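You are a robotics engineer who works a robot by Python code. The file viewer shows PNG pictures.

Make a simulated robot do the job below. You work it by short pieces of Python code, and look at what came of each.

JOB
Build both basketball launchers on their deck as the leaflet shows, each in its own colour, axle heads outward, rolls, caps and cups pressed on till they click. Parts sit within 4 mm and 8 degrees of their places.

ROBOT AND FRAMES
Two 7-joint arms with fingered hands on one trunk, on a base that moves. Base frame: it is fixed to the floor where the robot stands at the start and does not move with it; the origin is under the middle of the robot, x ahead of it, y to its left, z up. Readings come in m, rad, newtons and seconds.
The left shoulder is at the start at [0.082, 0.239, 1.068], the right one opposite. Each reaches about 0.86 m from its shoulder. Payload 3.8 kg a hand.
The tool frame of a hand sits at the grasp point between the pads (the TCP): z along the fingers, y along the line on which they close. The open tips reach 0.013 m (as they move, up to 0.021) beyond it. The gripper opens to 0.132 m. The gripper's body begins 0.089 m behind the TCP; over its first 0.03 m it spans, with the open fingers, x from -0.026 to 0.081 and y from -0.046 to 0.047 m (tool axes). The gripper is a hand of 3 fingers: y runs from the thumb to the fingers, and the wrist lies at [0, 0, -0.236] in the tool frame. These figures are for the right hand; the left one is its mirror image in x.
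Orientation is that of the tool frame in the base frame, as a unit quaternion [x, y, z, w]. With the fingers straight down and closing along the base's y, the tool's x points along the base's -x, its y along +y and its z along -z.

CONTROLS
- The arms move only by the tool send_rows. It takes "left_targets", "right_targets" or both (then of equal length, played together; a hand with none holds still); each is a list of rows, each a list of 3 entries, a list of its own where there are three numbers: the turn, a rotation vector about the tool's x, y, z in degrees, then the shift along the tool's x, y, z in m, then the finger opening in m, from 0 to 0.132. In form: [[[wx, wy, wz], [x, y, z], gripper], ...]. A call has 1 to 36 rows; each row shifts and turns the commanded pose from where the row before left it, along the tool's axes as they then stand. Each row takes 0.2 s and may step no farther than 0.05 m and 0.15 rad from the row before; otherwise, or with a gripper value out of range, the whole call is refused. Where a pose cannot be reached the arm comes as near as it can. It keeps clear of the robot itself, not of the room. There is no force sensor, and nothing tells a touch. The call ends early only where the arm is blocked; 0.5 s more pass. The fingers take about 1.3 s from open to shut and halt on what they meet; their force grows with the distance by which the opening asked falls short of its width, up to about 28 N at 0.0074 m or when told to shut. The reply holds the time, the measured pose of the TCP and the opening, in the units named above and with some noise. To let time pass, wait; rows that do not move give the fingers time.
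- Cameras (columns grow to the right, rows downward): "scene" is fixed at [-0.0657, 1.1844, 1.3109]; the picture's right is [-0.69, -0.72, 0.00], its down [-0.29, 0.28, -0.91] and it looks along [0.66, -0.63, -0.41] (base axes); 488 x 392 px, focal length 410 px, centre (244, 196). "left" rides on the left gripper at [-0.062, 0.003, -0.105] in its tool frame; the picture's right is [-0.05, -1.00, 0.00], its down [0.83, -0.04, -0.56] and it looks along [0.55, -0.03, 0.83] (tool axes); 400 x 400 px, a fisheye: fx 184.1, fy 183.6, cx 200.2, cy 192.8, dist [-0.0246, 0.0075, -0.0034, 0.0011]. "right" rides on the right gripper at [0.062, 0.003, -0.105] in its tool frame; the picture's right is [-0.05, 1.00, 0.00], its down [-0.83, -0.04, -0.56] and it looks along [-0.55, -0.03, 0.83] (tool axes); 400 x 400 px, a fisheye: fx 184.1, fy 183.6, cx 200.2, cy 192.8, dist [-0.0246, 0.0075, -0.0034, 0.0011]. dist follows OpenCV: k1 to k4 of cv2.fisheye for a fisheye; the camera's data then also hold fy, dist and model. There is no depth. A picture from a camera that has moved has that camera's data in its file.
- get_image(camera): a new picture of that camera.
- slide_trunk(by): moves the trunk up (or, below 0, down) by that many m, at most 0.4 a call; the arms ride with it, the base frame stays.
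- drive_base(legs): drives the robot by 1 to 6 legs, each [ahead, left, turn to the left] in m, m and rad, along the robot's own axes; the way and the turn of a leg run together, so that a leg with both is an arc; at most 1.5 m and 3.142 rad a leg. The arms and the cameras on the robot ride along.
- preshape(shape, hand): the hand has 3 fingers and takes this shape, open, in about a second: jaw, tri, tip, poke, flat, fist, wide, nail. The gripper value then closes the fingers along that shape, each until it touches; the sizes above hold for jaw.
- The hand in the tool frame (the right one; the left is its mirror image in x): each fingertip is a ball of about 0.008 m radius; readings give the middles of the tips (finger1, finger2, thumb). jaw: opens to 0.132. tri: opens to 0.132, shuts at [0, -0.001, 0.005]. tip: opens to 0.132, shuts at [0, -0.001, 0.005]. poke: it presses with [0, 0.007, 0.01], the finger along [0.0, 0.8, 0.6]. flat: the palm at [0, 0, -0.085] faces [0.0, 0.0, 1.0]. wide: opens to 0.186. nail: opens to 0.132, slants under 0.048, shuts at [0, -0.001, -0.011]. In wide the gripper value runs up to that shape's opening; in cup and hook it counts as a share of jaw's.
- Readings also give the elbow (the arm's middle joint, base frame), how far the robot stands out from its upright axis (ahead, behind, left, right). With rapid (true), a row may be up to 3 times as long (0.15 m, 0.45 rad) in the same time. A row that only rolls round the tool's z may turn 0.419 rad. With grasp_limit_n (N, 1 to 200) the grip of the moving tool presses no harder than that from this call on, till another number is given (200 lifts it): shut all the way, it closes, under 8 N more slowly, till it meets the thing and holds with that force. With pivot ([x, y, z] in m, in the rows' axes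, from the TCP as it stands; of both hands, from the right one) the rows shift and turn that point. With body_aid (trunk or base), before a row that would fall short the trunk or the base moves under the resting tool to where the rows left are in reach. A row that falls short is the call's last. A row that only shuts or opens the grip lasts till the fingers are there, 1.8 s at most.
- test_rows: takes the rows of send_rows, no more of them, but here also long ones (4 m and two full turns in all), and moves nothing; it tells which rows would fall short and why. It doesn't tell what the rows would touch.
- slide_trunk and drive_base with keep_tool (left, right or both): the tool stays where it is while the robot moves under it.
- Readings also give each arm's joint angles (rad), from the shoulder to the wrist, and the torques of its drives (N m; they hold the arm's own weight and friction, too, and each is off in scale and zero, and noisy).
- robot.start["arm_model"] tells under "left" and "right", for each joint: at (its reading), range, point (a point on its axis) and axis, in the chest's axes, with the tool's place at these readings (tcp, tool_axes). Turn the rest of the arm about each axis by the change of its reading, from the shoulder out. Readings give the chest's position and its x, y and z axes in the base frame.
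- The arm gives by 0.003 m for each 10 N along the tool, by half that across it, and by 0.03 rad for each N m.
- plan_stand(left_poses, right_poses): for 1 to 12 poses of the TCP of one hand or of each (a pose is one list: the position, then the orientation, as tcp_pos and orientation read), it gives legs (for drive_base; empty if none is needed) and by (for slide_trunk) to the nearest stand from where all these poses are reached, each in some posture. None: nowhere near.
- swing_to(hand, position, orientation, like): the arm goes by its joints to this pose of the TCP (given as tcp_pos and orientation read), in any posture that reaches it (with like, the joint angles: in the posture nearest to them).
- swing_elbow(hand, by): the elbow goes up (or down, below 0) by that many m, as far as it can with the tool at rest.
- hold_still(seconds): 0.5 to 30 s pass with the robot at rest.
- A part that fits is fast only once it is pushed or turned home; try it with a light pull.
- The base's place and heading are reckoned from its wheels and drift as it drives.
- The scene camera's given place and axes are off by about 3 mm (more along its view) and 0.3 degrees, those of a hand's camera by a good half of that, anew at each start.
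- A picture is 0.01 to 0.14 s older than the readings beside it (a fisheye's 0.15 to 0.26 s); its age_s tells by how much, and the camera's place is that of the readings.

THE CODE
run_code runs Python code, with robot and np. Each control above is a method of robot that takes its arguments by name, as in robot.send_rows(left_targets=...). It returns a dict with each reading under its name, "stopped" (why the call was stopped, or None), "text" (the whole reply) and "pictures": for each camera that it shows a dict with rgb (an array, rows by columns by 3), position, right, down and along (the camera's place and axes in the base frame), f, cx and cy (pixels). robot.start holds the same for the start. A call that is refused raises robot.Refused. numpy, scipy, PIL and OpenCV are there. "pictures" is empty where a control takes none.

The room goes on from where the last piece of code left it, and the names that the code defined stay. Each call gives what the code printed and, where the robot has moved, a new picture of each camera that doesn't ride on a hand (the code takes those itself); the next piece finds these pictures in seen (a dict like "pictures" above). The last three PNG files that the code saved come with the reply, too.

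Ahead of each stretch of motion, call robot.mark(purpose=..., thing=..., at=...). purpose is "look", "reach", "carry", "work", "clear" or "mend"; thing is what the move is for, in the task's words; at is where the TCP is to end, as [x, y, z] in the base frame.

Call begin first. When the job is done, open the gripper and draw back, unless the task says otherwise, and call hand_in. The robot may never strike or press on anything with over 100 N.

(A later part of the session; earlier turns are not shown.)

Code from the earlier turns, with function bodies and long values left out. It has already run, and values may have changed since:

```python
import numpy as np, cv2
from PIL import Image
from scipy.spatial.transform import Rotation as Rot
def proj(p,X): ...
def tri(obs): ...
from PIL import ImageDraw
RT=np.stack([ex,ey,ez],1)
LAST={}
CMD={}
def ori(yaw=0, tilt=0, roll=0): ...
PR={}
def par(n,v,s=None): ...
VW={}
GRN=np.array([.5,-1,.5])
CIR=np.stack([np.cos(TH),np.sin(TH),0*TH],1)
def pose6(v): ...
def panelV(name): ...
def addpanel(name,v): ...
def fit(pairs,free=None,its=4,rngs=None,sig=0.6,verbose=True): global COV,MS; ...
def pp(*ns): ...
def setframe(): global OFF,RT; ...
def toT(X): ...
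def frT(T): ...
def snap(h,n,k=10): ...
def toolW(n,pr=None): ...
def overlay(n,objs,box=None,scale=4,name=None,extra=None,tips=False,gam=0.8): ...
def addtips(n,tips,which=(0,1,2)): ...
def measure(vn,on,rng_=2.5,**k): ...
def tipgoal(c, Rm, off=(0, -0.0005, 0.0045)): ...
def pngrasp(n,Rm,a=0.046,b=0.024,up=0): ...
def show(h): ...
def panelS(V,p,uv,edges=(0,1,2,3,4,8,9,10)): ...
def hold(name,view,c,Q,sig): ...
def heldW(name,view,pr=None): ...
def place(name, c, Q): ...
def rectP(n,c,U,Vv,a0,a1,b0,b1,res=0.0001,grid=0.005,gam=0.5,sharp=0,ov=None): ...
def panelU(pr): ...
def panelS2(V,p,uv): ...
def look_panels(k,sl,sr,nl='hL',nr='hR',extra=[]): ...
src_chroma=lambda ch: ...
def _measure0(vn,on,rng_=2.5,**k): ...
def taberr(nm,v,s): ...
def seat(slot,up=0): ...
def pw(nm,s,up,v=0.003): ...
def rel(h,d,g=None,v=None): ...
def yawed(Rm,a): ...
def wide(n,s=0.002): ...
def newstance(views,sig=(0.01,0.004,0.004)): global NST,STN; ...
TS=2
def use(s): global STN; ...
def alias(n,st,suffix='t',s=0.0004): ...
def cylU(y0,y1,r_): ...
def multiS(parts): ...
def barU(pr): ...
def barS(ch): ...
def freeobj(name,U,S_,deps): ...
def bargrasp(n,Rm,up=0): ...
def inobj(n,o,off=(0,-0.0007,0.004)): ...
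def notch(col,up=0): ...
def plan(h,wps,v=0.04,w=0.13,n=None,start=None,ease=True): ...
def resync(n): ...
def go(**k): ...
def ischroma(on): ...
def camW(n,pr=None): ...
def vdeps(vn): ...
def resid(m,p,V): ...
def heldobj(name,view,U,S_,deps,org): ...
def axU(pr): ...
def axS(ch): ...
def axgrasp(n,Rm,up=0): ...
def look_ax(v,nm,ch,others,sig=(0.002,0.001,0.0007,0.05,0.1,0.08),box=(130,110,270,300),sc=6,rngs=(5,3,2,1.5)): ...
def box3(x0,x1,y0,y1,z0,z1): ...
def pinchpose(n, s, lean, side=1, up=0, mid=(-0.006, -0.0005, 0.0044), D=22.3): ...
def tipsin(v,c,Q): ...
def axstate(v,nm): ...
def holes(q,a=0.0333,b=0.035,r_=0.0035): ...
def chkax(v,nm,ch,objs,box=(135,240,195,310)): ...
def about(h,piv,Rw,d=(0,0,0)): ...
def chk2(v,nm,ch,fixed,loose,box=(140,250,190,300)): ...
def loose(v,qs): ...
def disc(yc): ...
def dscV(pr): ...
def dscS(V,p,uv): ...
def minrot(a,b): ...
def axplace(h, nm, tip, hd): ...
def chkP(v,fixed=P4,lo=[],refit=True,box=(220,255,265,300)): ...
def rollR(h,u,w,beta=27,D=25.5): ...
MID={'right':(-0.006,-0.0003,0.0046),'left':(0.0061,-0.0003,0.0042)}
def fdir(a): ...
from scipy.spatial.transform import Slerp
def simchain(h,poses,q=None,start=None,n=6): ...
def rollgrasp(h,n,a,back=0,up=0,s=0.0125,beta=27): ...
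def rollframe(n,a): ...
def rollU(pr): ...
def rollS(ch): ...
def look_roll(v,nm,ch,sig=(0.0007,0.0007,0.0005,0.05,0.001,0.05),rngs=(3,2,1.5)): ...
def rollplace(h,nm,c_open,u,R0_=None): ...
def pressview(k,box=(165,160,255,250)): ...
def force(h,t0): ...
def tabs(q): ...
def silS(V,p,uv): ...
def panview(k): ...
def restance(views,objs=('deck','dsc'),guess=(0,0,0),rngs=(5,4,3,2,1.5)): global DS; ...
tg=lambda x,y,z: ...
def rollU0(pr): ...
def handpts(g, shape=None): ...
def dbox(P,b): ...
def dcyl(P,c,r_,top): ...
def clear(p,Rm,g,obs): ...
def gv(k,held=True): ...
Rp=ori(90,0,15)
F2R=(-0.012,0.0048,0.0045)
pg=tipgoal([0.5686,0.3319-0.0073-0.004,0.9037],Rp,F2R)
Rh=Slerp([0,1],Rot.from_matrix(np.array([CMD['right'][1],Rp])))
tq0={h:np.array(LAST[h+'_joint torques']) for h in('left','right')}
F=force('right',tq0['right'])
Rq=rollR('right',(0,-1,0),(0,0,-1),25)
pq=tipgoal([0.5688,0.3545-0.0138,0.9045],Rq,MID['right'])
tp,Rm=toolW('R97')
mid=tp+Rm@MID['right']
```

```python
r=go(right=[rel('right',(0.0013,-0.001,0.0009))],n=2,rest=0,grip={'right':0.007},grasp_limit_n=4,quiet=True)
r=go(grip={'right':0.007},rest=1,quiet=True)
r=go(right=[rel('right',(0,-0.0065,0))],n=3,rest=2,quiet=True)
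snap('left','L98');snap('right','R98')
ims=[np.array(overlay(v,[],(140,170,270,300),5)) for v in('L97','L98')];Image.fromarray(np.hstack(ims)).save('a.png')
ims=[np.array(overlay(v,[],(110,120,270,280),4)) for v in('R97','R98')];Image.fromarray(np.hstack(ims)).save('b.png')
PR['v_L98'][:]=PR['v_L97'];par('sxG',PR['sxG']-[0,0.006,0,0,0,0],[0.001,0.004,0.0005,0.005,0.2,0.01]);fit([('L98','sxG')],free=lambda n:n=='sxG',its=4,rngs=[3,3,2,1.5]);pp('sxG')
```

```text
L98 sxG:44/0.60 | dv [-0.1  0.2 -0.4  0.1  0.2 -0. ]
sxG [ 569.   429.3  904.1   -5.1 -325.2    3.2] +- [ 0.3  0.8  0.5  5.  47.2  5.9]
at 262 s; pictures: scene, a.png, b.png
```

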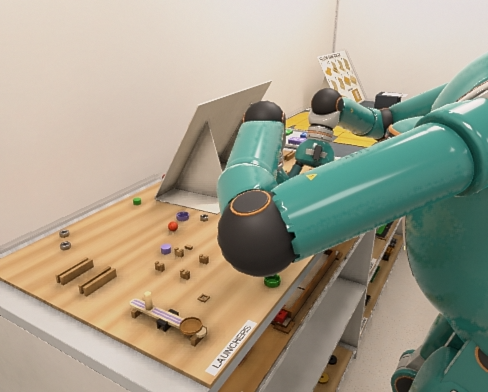

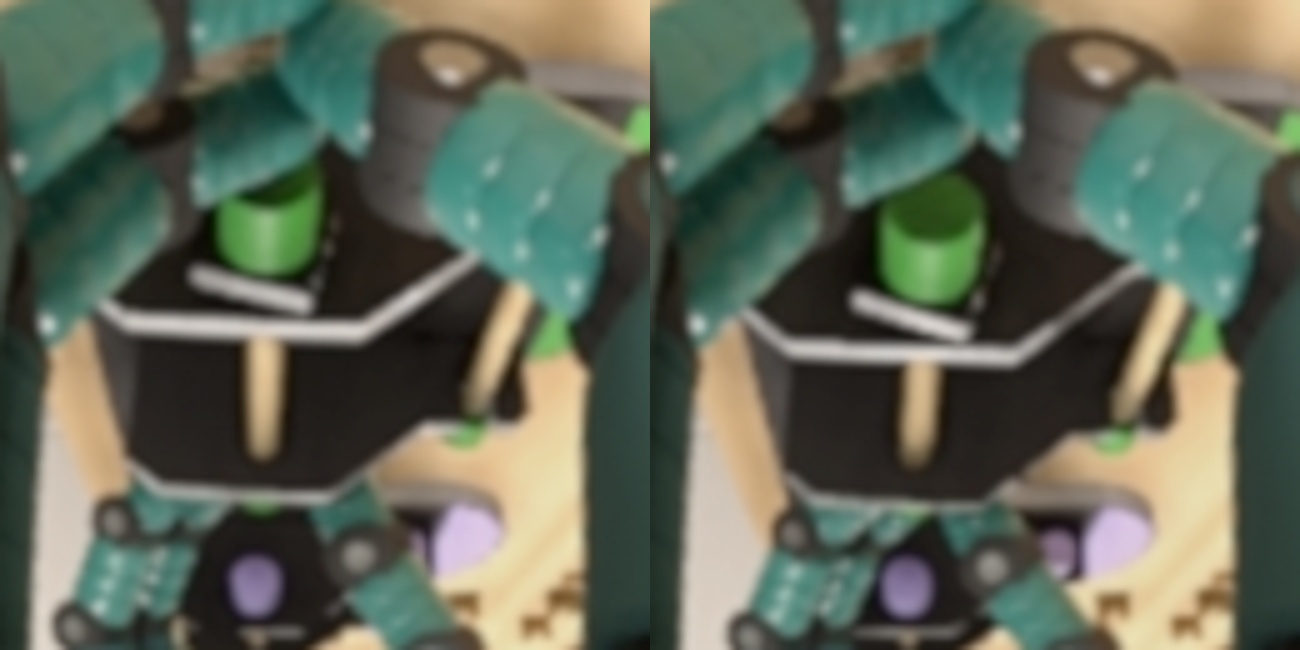

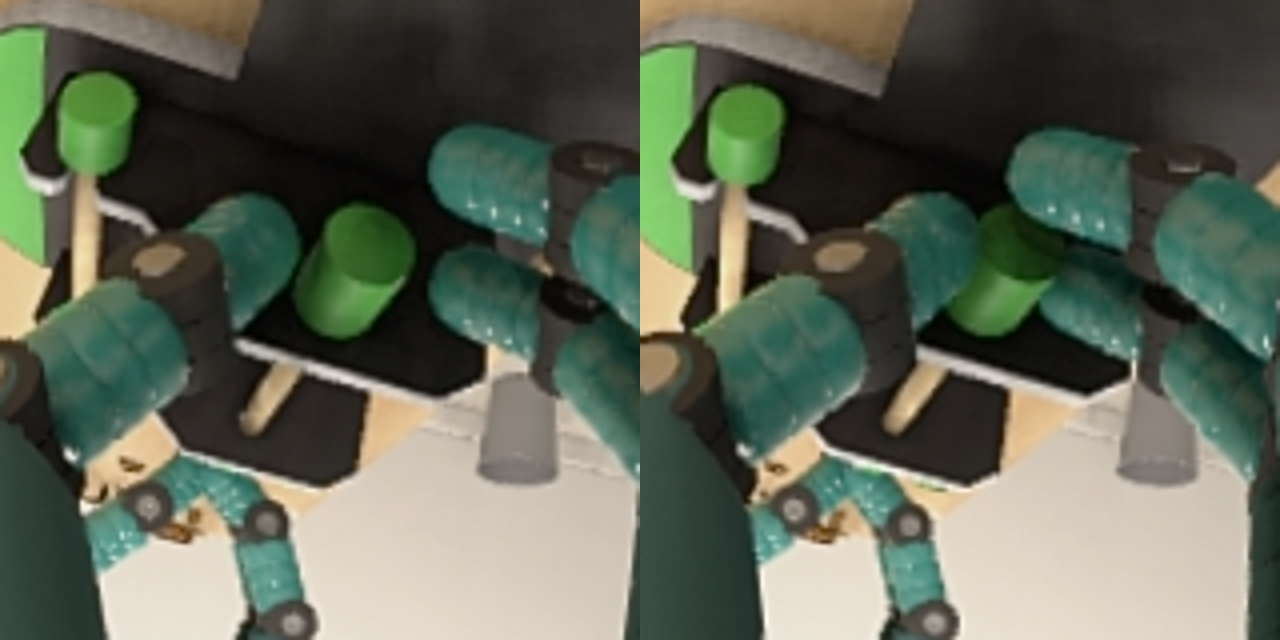

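```python
r=go(right=[rel('right',(0,0.0036,-0.0004))],n=2,rest=0,grip={'right':0.019},quiet=True)
robot.mark(purpose='clear',thing='green roll',at=(CMD['right'][0]+RT@[0,-0.02,0.03]).tolist())
r=go(right=[rel('right',(0,-0.018,0.03),0.03)],left=[rel('left',(0,0.02,0.04),0.01)],n=2,rest=2,quiet=True)
snap('left','L99');snap('right','R99');restance(['L99','R99'],guess=(0,0,0.003))
PR['qGo']=np.array([0.5346,0.433,0.8686,0,0,0]);loose('L99',['qGo'])
par('qGi',[0.535,0.3577,0.8684,0.0,0.0,0],[0.0005,0.0005,0.001,0.1,0.02,0.01]);fit([('R99','qGiS'),('L99','qGi')],free=lambda n:n=='qGi',its=5,rngs=[4,3,2,2,1.5]);pp('qGi')
par('sxG',[0.568,0.436,0.9035,0,-0.25,0],[0.001,0.003,0.0005,0.005,0.2,0.005]);fit([('L99','sxG')],free=lambda n:n=='sxG',its=4,rngs=[4,3,2,1.5]);pp('sxG')
overlay('R99',['qGiS','deck','dsc'],(80,110,290,300),4,'a.png',gam=0.55)
ims=[np.array(overlay('R88',[],(40,40,160,110),8))[:560,:960],np.array(overlay('S60',[],(115,280,235,350),8))]
Image.fromarray(np.vstack(ims)).save('b.png')
use(TS)
for n,v in VW.items():
    c=camW(n)
    for nm,X in(('G',[0.62,-0.09,0.885]),('P',[0.62,0.76,0.885])):
        d=np.array(X)-c['position'];an=np.degrees(np.arccos(d@c['along']/np.linalg.norm(d)))
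        uv=proj(c,np.array([X]))[0]
        if an<55 and np.linalg.norm(d)<0.33 and not v['mask'][int(uv[1]),int(uv[0])]: print(n,nm,round(np.linalg.norm(d),2),np.round(uv),np.round(c['position'],2),end=' | ')
```

```text
L99 deck:36/0.17 dsc:21/0.33 | dv [-0.  -0.3  0.  -0.4 -0.1 -0.2]
R99 deck:98/0.09 dsc:30/0.38 | dv [ 0.   0.3  0.1  0.4 -0.1 -0.2]
stance 9 [ 0.2667  0.0044 -0.0265]
qGo [534.6 433.  868.6  -6.7   0.1   1. ] +- [ 0.4  0.7  0.5 18.7  4.8  8.6]
R99 qGiS:28/0.06 | dv [ 0.   0.3  0.1  0.4 -0.1 -0.2]
L99 qGi:44/0.23 | dv [-0.  -0.3  0.  -0.4 -0.1 -0.2]
qGi [535.1 357.7 868.3  -9.4   3.6   0.8] +- [ 0.2  0.5  0.3 11.3  5.7  5.7]
L99 sxG:41/0.39 | dv [-0.  -0.3  0.  -0.4 -0.1 -0.2]
sxG [ 568.2  435.5  903.6   -1.9 -144.8   -0.6] +- [ 0.3  0.7  0.5  4.8 59.2  4.4]
R1 G 0.31 [132. 128.] [0.6  0.03 1.17] | L6 P 0.27 [340. 139.] [0.81 0.68 1.06] | L8 P 0.27 [340. 139.] [0.81 0.68 1.06] | R6 G 0.28 [225. 124.] [ 0.55 -0.07  1.15] | R7 G 0.26 [226. 157.] [ 0.65 -0.19  1.12] | R8 G 0.25 [337. 128.] [ 0.79 -0.15  1.06] | L9 P 0.23 [362. 191.] [0.8  0.66 0.98] | L10 P 0.23 [361. 192.] [0.8  0.66 0.98] | L11 P 0.23 [361. 192.] [0.8  0.66 0.98] | L24 P 0.23 [238. 285.] [0.68 0.56 0.99] | R24 G 0.24 [162. 285.] [0.68 0.11 0.99] | L25 P 0.23 [239. 288.] [0.68 0.56 0.98] | R25 G 0.23 [162. 289.] [0.68 0.11 0.98] | L26 P 0.25 [234. 239.] [0.68 0.58 1.05] | R32 G 0.23 [152. 293.] [0.67 0.11 0.99] | L32 P 0.3 [266. 251.] [0.73 0.54 1.06] | R32d G 0.23 [148. 293.] [0.67 0.11 0.99] | R33 G 0.24 [157. 281.] [0.67 0.11 1.01] | L36 P 0.3 [265. 251.] [0.73 0.54 1.06] | L41 P 0.3 [266. 251.] [0.73 0.54 1.06] | L47 P 0.3 [263. 250.] [0.73 0.54 1.06] | L55 P 0.3 [265. 250.] [0.73 0.54 1.06] | L56 P 0.28 [325. 293.] [0.71 0.53 1.01] | L57 P 0.27 [333. 298.] [0.71 0.52 0.99] | L58 P 0.27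 [332. 298.] [0.71 0.52 0.99] | L60 G 0.17 [99. 95.] [ 0.54 -0.02  1.03] | L61 G 0.18 [92. 83.] [ 0.54 -0.01  1.02] | L62 G 0.18 [88. 76.] [ 0.54 -0.    1.02] | L63 G 0.19 [87. 70.] [0.54 0.01 1.02] | R69 G 0.28 [246. 281.] [0.57 0.15 1.01] | R70 G 0.29 [246. 285.] [0.56 0.17 1.01] | R72 G 0.29 [245. 285.] [0.56 0.17 1.01] | R73 G 0.29 [246. 285.] [0.56 0.17 1.01] | R74 G 0.29 [246. 285.] [0.56 0.17 1.01] | R75 G 0.29 [246. 285.] [0.56 0.17 1.01] | R76 G 0.29 [245. 285.] [0.56 0.17 1.01] | R77 G 0.29 [243. 286.] [0.57 0.17 1.01] | R78 G 0.29 [243. 286.] [0.57 0.17 1.01] | R79 G 0.28 [244. 283.] [0.57 0.16 1.01] | R80 G 0.28 [244. 283.] [0.57 0.16 1.01] | R81 G 0.29 [244. 286.] [0.57 0.17 1.01] | R82 G 0.29 [244. 285.] [0.57 0.17 1.01] | R83 G 0.29 [244. 285.] [0.57 0.17 1.01] | R84 G 0.29 [245. 284.] [0.57 0.17 1.01] | R85 G 0.29 [243. 283.] [0.57 0.16 1.01] | R86 G 0.28 [244. 282.] [0.57 0.16 1.01] | R87 G 0.28 [244. 282.] [0.57 0.16 1.01] |
at 265 s; pictures: scene, a.png, b.png
```

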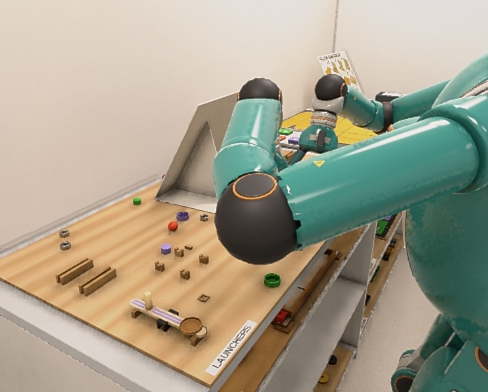

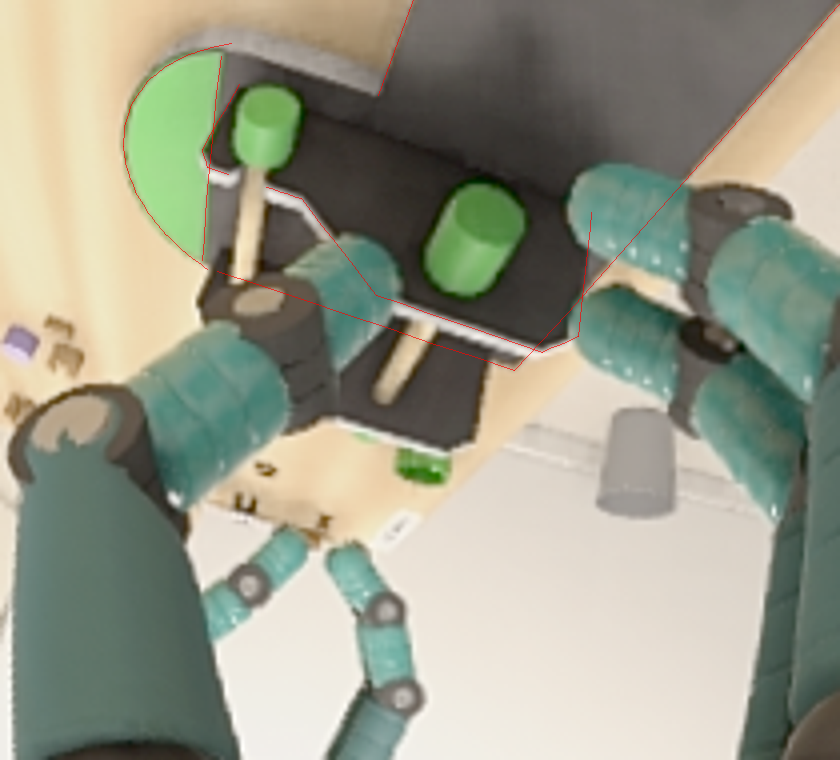

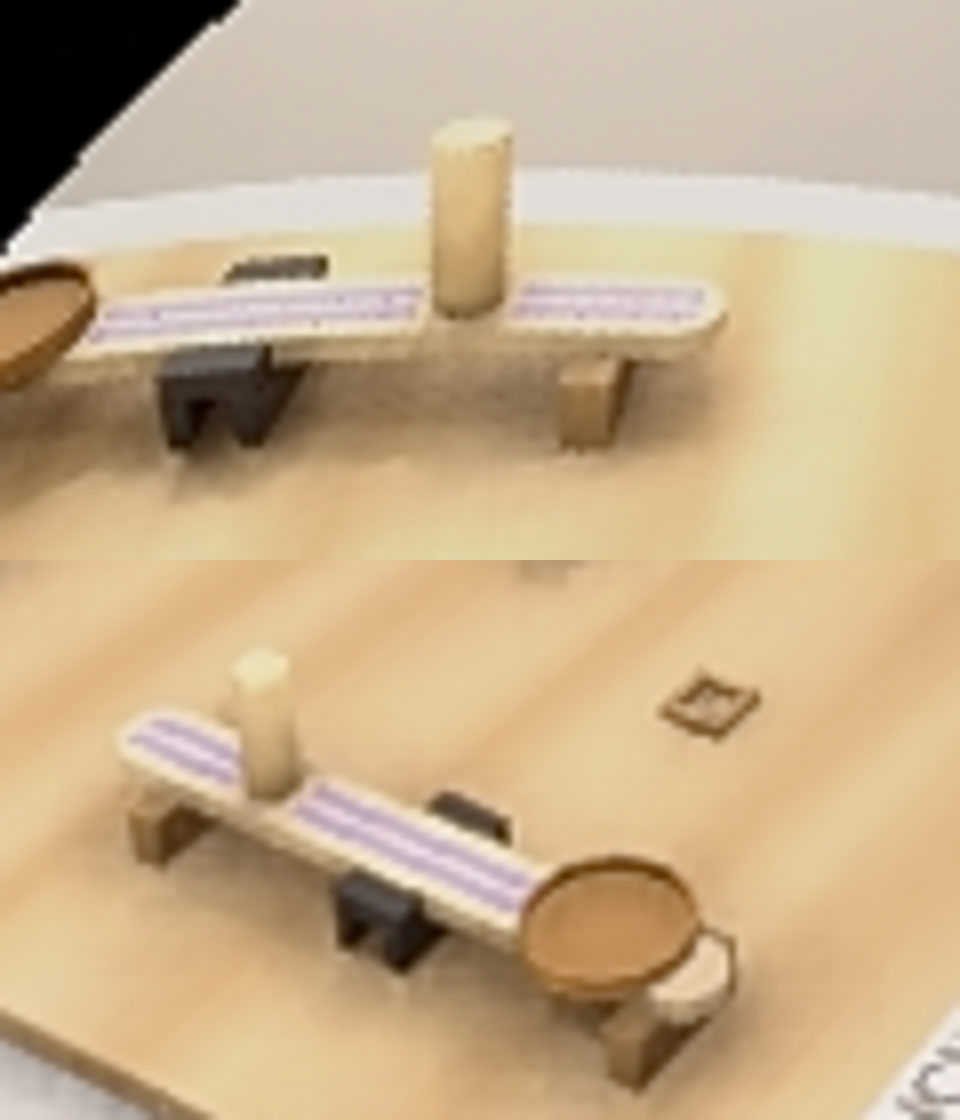

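```python
use(TS)
p=snap('scene','S100')
overlay('S100',[],(60,200,400,392),4,'a.png')
def bestviews(c,k=12):
    out=[]
    for n in VW:
        if VW[n]['cam']=='scene': continue
        try:p=camW(n)
        except: continue
        d=np.array(c)-p['position'];r=np.linalg.norm(d);a=np.degrees(np.arccos(d@p['along']/r))
        if a<60: out.append((round(r,3),n,round(a),np.round(proj(p,c)).tolist(),np.round(p['position'],2).tolist(),VW[n]['st']))
    for o in sorted(out)[:k]: print(o)
bestviews([0.62,0.76,0.885],22);print();bestviews([0.62,-0.09,0.885],22)
```

```text
(np.float64(0.222), 'R89', 60, [55.0, 74.0], [0.72, 0.59, 0.98], 2)
(np.float64(0.226), 'L9', 51, [362.0, 191.0], [0.8, 0.66, 0.98], 2)
(np.float64(0.228), 'L10', 51, [361.0, 192.0], [0.8, 0.66, 0.98], 2)
(np.float64(0.228), 'L11', 51, [361.0, 192.0], [0.8, 0.66, 0.98], 2)
(np.float64(0.229), 'L24', 31, [238.0, 285.0], [0.68, 0.56, 0.99], 2)
(np.float64(0.23), 'L25', 32, [239.0, 288.0], [0.68, 0.56, 0.98], 2)
(np.float64(0.242), 'R88', 56, [69.0, 76.0], [0.71, 0.57, 1.0], 2)
(np.float64(0.25), 'L26', 18, [234.0, 239.0], [0.68, 0.58, 1.05], 4)
(np.float64(0.267), 'L6', 47, [340.0, 139.0], [0.81, 0.68, 1.06], 2)
(np.float64(0.267), 'L8', 47, [340.0, 139.0], [0.81, 0.68, 1.06], 2)
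(np.float64(0.274), 'L58', 54, [332.0, 298.0], [0.71, 0.52, 0.99], 2)
(np.float64(0.275), 'L57', 54, [333.0, 298.0], [0.71, 0.52, 0.99], 2)
(np.float64(0.278), 'L18', 59, [386.0, 193.0], [0.86, 0.66, 0.98], 2)
(np.float64(0.281), 'L56', 51, [325.0, 293.0], [0.71, 0.53, 1.01], 2)
(np.float64(0.282), 'L17', 59, [385.0, 195.0], [0.86, 0.66, 0.98], 2)
(np.float64(0.299), 'L47', 27, [263.0, 250.0], [0.73, 0.54, 1.06], 4)
(np.float64(0.302), 'L32', 27, [266.0, 251.0], [0.73, 0.54, 1.06], 2)
(np.float64(0.302), 'L36', 27, [265.0, 251.0], [0.73, 0.54, 1.06], 2)
(np.float64(0.302), 'L41', 27, [266.0, 251.0], [0.73, 0.54, 1.06], 2)
(np.float64(0.302), 'L55', 27, [265.0, 250.0], [0.73, 0.54, 1.06], 2)
(np.float64(0.323), 'L59', 44, [305.0, 284.0], [0.69, 0.49, 1.06], 2)
(np.float64(0.39), 'L5', 22, [180.0, 260.0], [0.9, 0.81, 1.15], 2)

(np.float64(0.174), 'L60', 45, [99.0, 95.0], [0.54, -0.02, 1.03], 5)
(np.float64(0.178), 'L61', 49, [92.0, 83.0], [0.54, -0.01, 1.02], 5)
(np.float64(0.182), 'L62', 51, [88.0, 76.0], [0.54, -0.0, 1.02], 5)
(np.float64(0.186), 'L63', 53, [87.0, 70.0], [0.54, 0.01, 1.02], 5)
(np.float64(0.205), 'R27', 12, [162.0, 191.0], [0.67, 0.02, 1.05], 2)
(np.float64(0.215), 'R11', 55, [372.0, 163.0], [0.79, -0.16, 0.99], 2)
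(np.float64(0.216), 'R10', 57, [378.0, 166.0], [0.8, -0.16, 0.99], 2)
(np.float64(0.218), 'R9', 58, [380.0, 164.0], [0.8, -0.15, 0.99], 2)
(np.float64(0.231), 'R32', 35, [152.0, 293.0], [0.67, 0.11, 0.99], 2)
(np.float64(0.232), 'R25', 33, [162.0, 289.0], [0.68, 0.11, 0.98], 2)
(np.float64(0.233), 'R32d', 36, [148.0, 293.0], [0.67, 0.11, 0.99], 4)
(np.float64(0.235), 'R24', 31, [162.0, 285.0], [0.68, 0.11, 0.99], 2)
(np.float64(0.24), 'R33', 31, [157.0, 281.0], [0.67, 0.11, 1.01], 2)
(np.float64(0.249), 'R8', 48, [337.0, 128.0], [0.79, -0.15, 1.06], 2)
(np.float64(0.263), 'R45', 48, [116.0, 320.0], [0.7, 0.14, 0.99], 2)
(np.float64(0.263), 'R7', 14, [226.0, 157.0], [0.65, -0.19, 1.12], 2)
(np.float64(0.265), 'R44', 48, [116.0, 321.0], [0.7, 0.14, 0.99], 2)
(np.float64(0.27), 'R43', 46, [118.0, 311.0], [0.7, 0.14, 1.01], 2)
(np.float64(0.277), 'R6', 23, [225.0, 124.0], [0.55, -0.07, 1.15], 2)
(np.float64(0.282), 'R69', 31, [246.0, 281.0], [0.57, 0.15, 1.01], 5)
(np.float64(0.283), 'R80', 31, [244.0, 283.0], [0.57, 0.16, 1.01], 7)
(np.float64(0.284), 'R79', 31, [244.0, 283.0], [0.57, 0.16, 1.01], 7)
at 265 s; pictures: a.png
```

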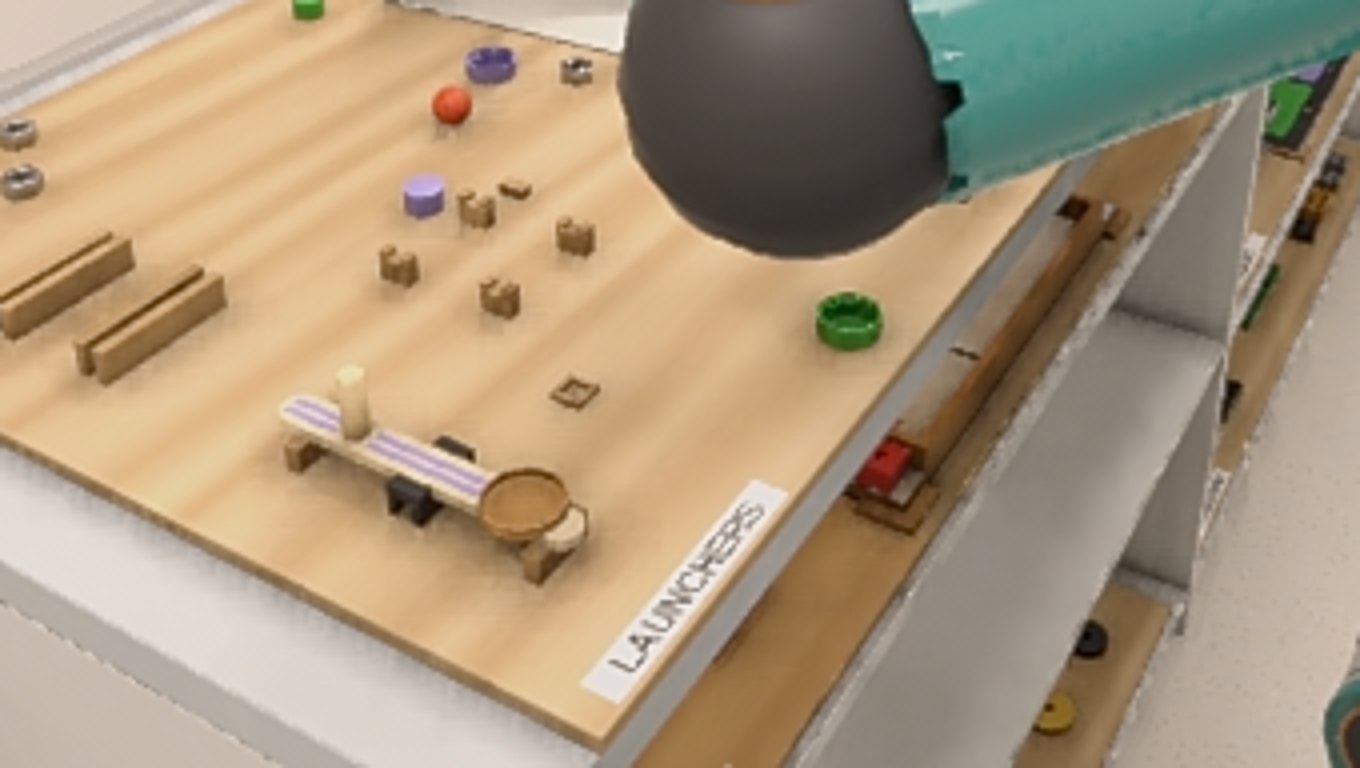

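```python
def crop(n,c,hw=45,scale=7,objs=(),extra=None,gam=0.8,tips=False):
    p=camW(n);u,v=np.round(proj(p,c)).astype(int);H_,W_=p['rgb'].shape[:2]
    u0=int(np.clip(u-hw,0,W_-2*hw));v0=int(np.clip(v-hw,0,H_-2*hw))
    im=overlay(n,list(objs),(u0,v0,u0+2*hw,v0+2*hw),scale,None,extra,tips,gam);ImageDraw.Draw(im).text((4,4),'%s u0=%d v0=%d s=%d'%(n,u0,v0,scale),fill=(255,0,0));return im
def sheet(ims,name,cols=3):
    w,h=ims[0].size;S_=Image.new('RGB',(w*cols,h*((len(ims)+cols-1)//cols)))
    for i,m in enumerate(ims): S_.paste(m,((i%cols)*w,(i//cols)*h))
    S_.save(name)
cP=[0.62,0.76,0.885];cG=[0.62,-0.09,0.885]
sheet([crop(n,cP,64,5) for n in ['R89','L24','L26','L6']],'a.png',2)
sheet([crop(n,cG,64,5) for n in ['L60','R27','R25','R7']],'b.png',2)
sheet([crop('S100',[0.62,0.77,0.885],50,12)],'c.png',1)
```

```text
at 265 s; pictures: a.png, b.png, c.png
```

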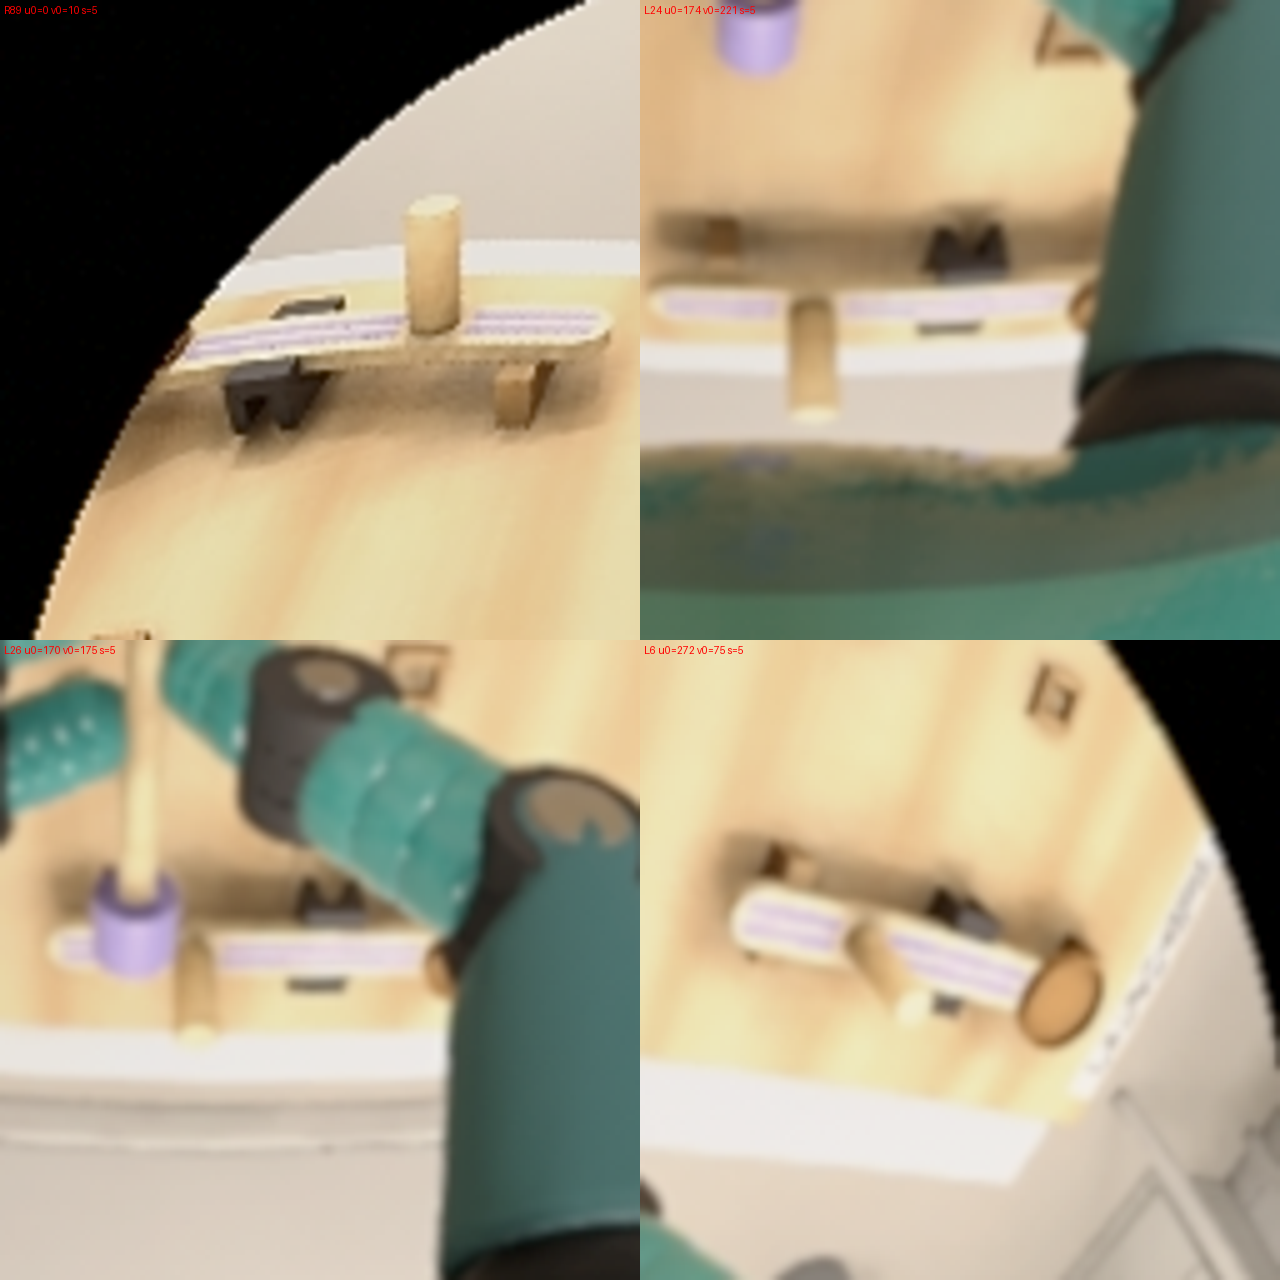

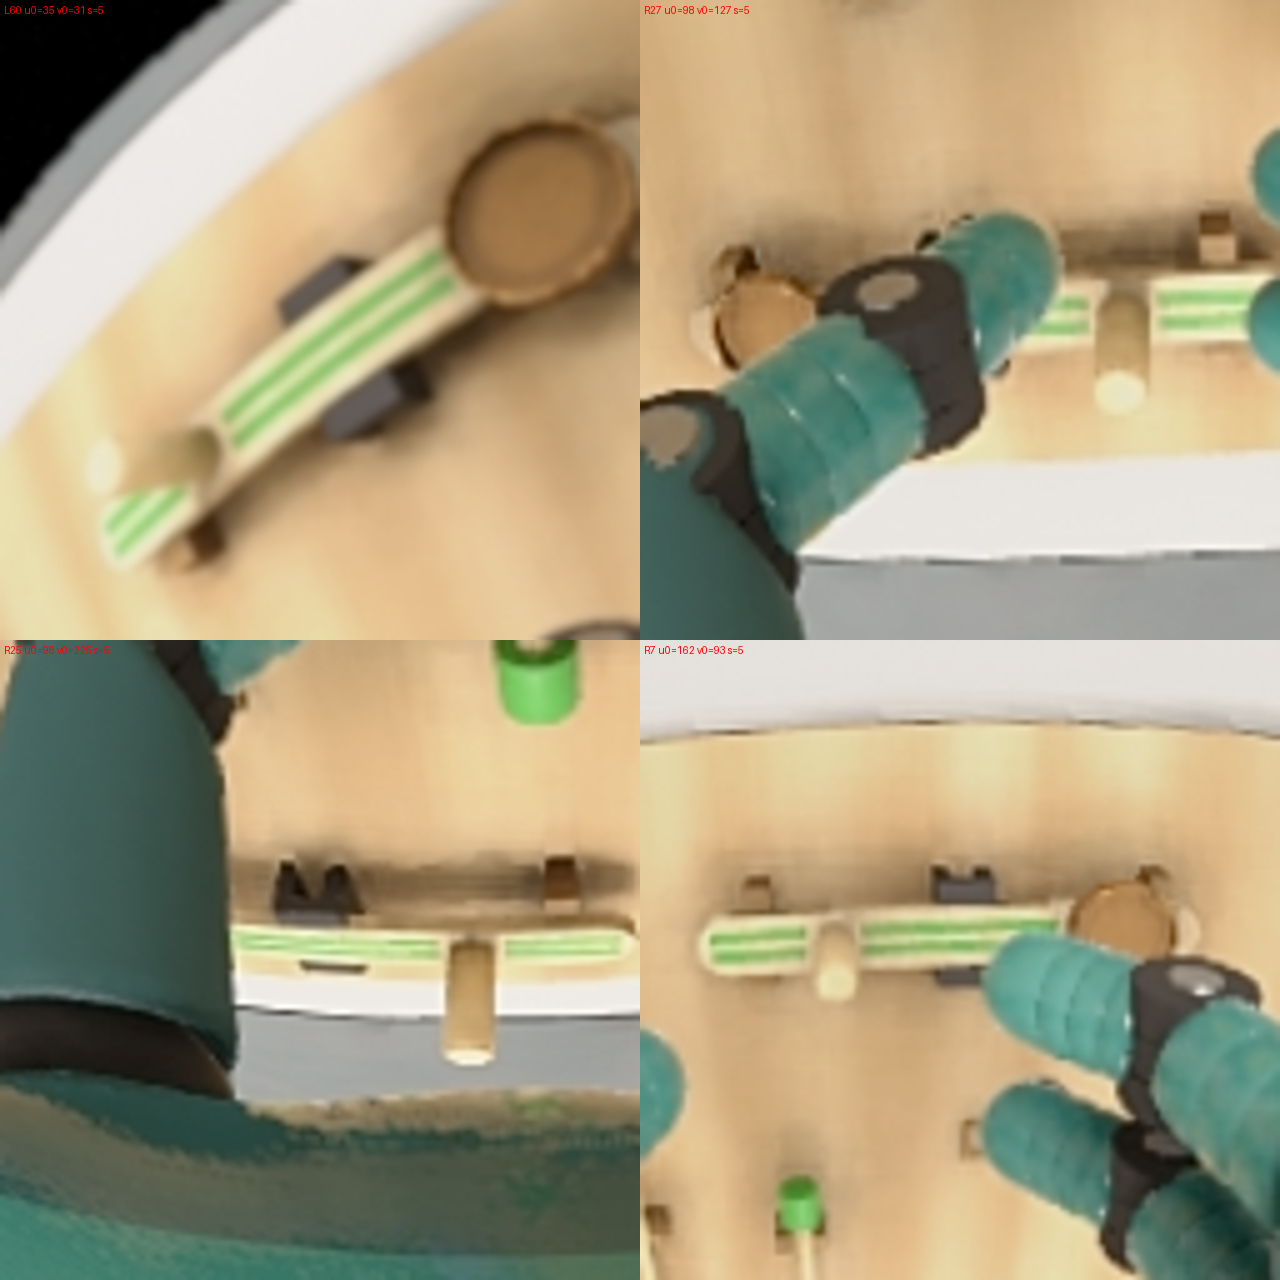

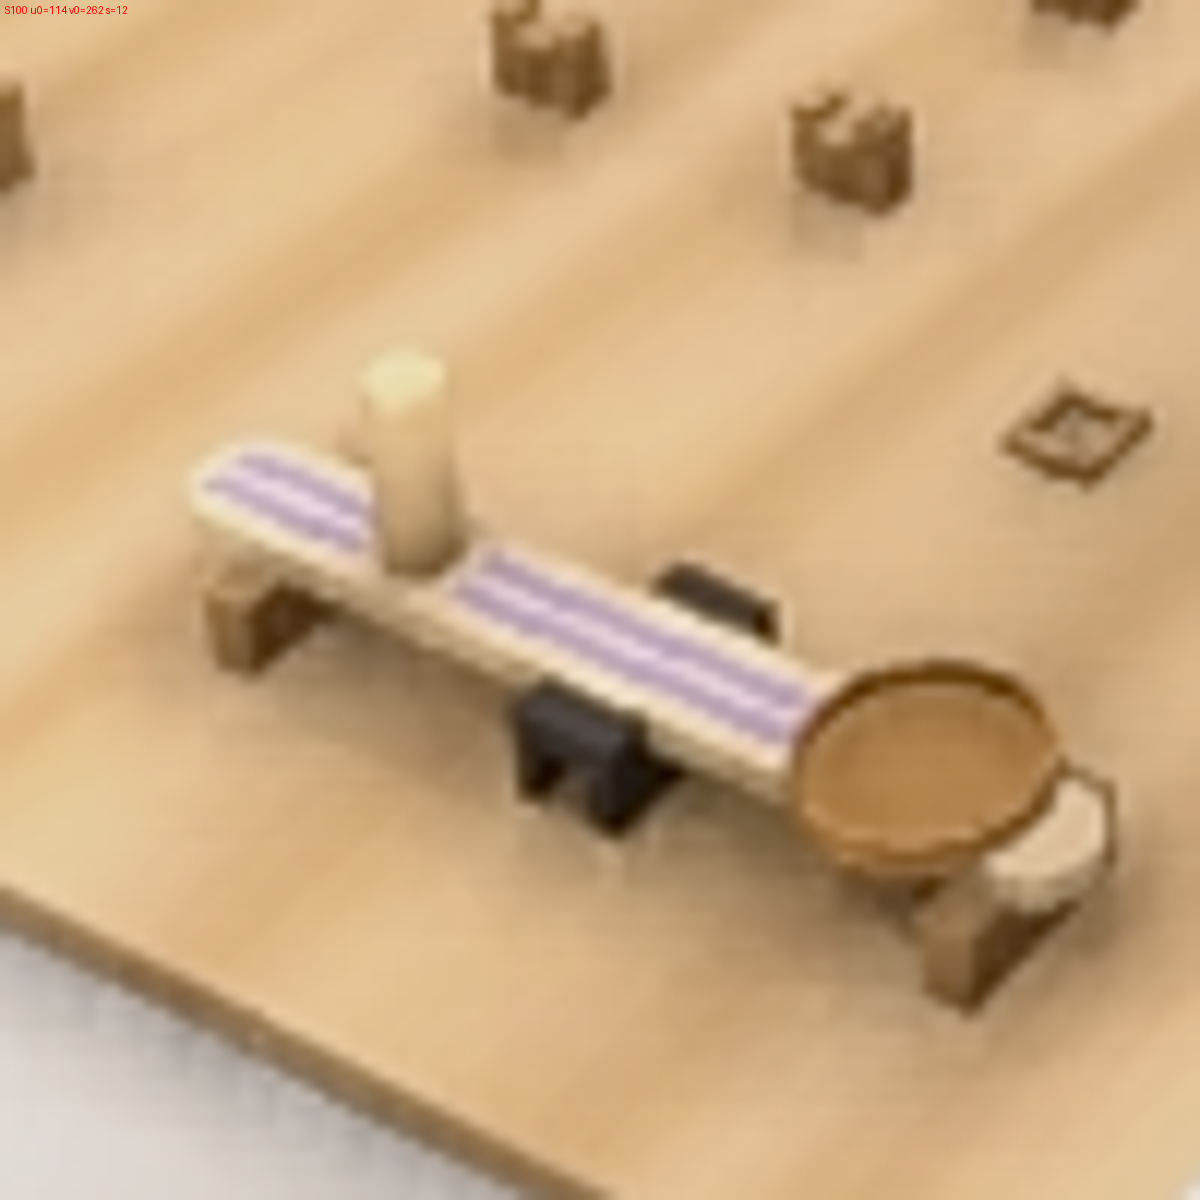

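```python
O={'R89':(0,10,5),'L24':(174,221,5),'L26':(170,175,5),'L6':(272,75,5),'S100':(114,262,12),'L60':(35,31,5),'R27':(98,127,5),'R25':(98,225,5),'R7':(162,93,5)}
def T3(*a):
    return tri([(camW(n),O[n][0]+u/O[n][2]-0.5,O[n][1]+v/O[n][2]-0.5) for n,u,v in a])
print('pegtop',T3(('R89',433,205),('L24',173,413),('L26',196,395),('L6',270,365),('S100',405,378)))
print('pegbase',T3(('R89',436,326),('L24',172,303),('S100',420,550)))
print('tip',T3(('R89',609,322),('L24',10,303),('L26',50,310),('L6',92,275)))
print('dish',T3(('L6',420,357),('S100',925,762)))
print('hub +y +x',T3(('R89',343,298),('L24',277,330),('L26',287,350),('S100',512,715)))
print('hub +y -x',T3(('R89',282,308),('L24',342,330),('L26',347,350),('S100',618,755)))
print('hub -y +x',T3(('R89',298,374),('L24',290,270),('S100',682,565)))
print('hub -y -x',T3(('R89',222,378),('L24',368,270),('S100',780,603)))
print('G pegtop',T3(('L60',103,467),('R27',480,392),('R25',469,417),('R7',196,343)))
print('G tip',T3(('L60',105,552),('R25',635,303),('R7',58,305)))
print('G dish',T3(('L60',540,212),('R27',130,320),('R7',483,285)))
```

```text
pegtop (array([0.6558, 0.7676, 0.9054]), [array([0.2, 1. ]), array([ 0.3, -0.3]), array([-0.9,  0.4]), array([1.3, 0.5]), array([-0.3,  0.1])])
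pegbase (array([0.6561, 0.7669, 0.8764]), [array([0.1, 0.4]), array([-0.3,  0.6]), array([0.4, 0.2])])
tip (array([0.6951, 0.7691, 0.8757]), [array([0.2, 0.7]), array([ 0.3, -0.2]), array([-0.7,  0. ]), array([0.8, 0.7])])
dish (array([0.5727, 0.7669, 0.8774]), [array([ 0.3, -0.1]), array([-0.3,  0.2])])
hub +y +x (array([0.6256, 0.7842, 0.8753]), [array([0.1, 0.9]), array([0.5, 0.2]), array([-0.2,  0.5]), array([-0.1, -0.2])])
hub +y -x (array([0.6082, 0.7835, 0.8758]), [array([-0.4,  0.2]), array([ 0.3, -0.3]), array([-0.6,  0.5]), array([ 0., -0.])])
hub -y +x (array([0.6277, 0.7509, 0.8754]), [array([-0.6,  1.1]), array([ 1.1, -0. ]), array([-1.3, -0.3])])
hub -y -x (array([0.6089, 0.7512, 0.8767]), [array([0.2, 0.8]), array([0.8, 0.4]), array([-0.5, -0.1])])
G pegtop (array([ 0.6568, -0.0909,  0.9082]), [array([ 0.1, -6.7]), array([ 0.9, -1.9]), array([ 0.9, -0.4]), array([-0.5,  3.2])])
G tip (array([ 0.6968, -0.0906,  0.8774]), [array([-0.1, -5.7]), array([ 1.6, -1.5]), array([-0.2,  3.5])])
G dish (array([ 0.5728, -0.092 ,  0.8759]), [array([ 4.5, -6.4]), array([2.9, 0.2]), array([-1.7,  3.2])])
at 265 s; pictures: none, as the robot has not moved
```

```python
# lever frame: origin over hub middle on plank top, x to the peg
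par('lvd',[0.078,0.072,0.009,0.003, 0.039,0.0055,0.029, 0.0445,0.0165,0.003, 0.009,0.0165,0.001,0.014, 0.0025],[0.003]*15)
HA=np.linspace(-np.pi/2,np.pi/2,7)
def lvU(pr):
    a,b,w,t,px,prr,ph,dx,dr,dh,hl,hw,ht,hb,sw=pr['lvd']
    arc=np.vstack([np.stack([a-w+w*np.cos(HA),w*np.sin(HA),0*HA],1),np.stack([-b+w-w*np.cos(HA),-w*np.sin(HA),0*HA],1)])
    pl=np.vstack([arc,arc-[0,0,t],[[0,0,-t/2]]])                    #0..28
    pg=np.vstack([CIR*prr+[px,0,0],CIR*prr+[px,0,ph],[[px,0,ph/2]]])  #29..69
    ds=np.vstack([CIR*dr+[-dx,0,0],CIR*dr+[-dx,0,dh],[[-dx,0,dh/2]]]) #70..110
    hbx=np.array([[sx*hl,sy*hw,z] for z in(-ht,-hb) for sx,sy in((1,1),(-1,1),(-1,-1),(1,-1))]+[[0,0,-0.007]]) #111..119
    st=np.array([[x,s*2*sw,0] for s in(1,-1,0) for x in(-0.022,0.028,0.05,0.07)]) #120..131
    ex=np.array([[s*hl,t_*(w+0.002),-ht] for s in(1,-1) for t_ in(1,-1)]) #132..135
    return np.vstack([pl,pg,ds,hbx,st,ex])
def lvW(pr,c,Q):
    V=lvU(pr)@Q.T+c;L=[V[list(range(14))+[0]],V[list(range(14,28))+[14]]]
    for o in(29,49,70,90): L.append(V[list(range(o,o+20))+[o]])
    L+=[V[[111,112,113,114,111]],V[[115,116,117,118,115]]]+[V[[111+i,115+i]] for i in range(4)]+[V[[120,121]],V[[124,125]]]
    return L
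par('lvP',[0.617,0.7672,0.8765,0,0,0.005],[0.003,0.003,0.003,0.002,0.002,0.03])
par('lvG',[0.617,-0.091,0.8765,0,0,0.0],[0.003,0.003,0.003,0.002,0.002,0.03])
ex=lvW(PR,*pose6(PR['lvP']))
sheet([crop(n,cP,64,5,extra=ex) for n in ['R89','L24','S100','L6']],'a.png',2)
ex=lvW(PR,*pose6(PR['lvG']))
sheet([crop(n,cG,64,5,extra=ex) for n in ['R6','R27','R25','R7']],'b.png',2)
```

```text
at 265 s; pictures: a.png, b.png
```

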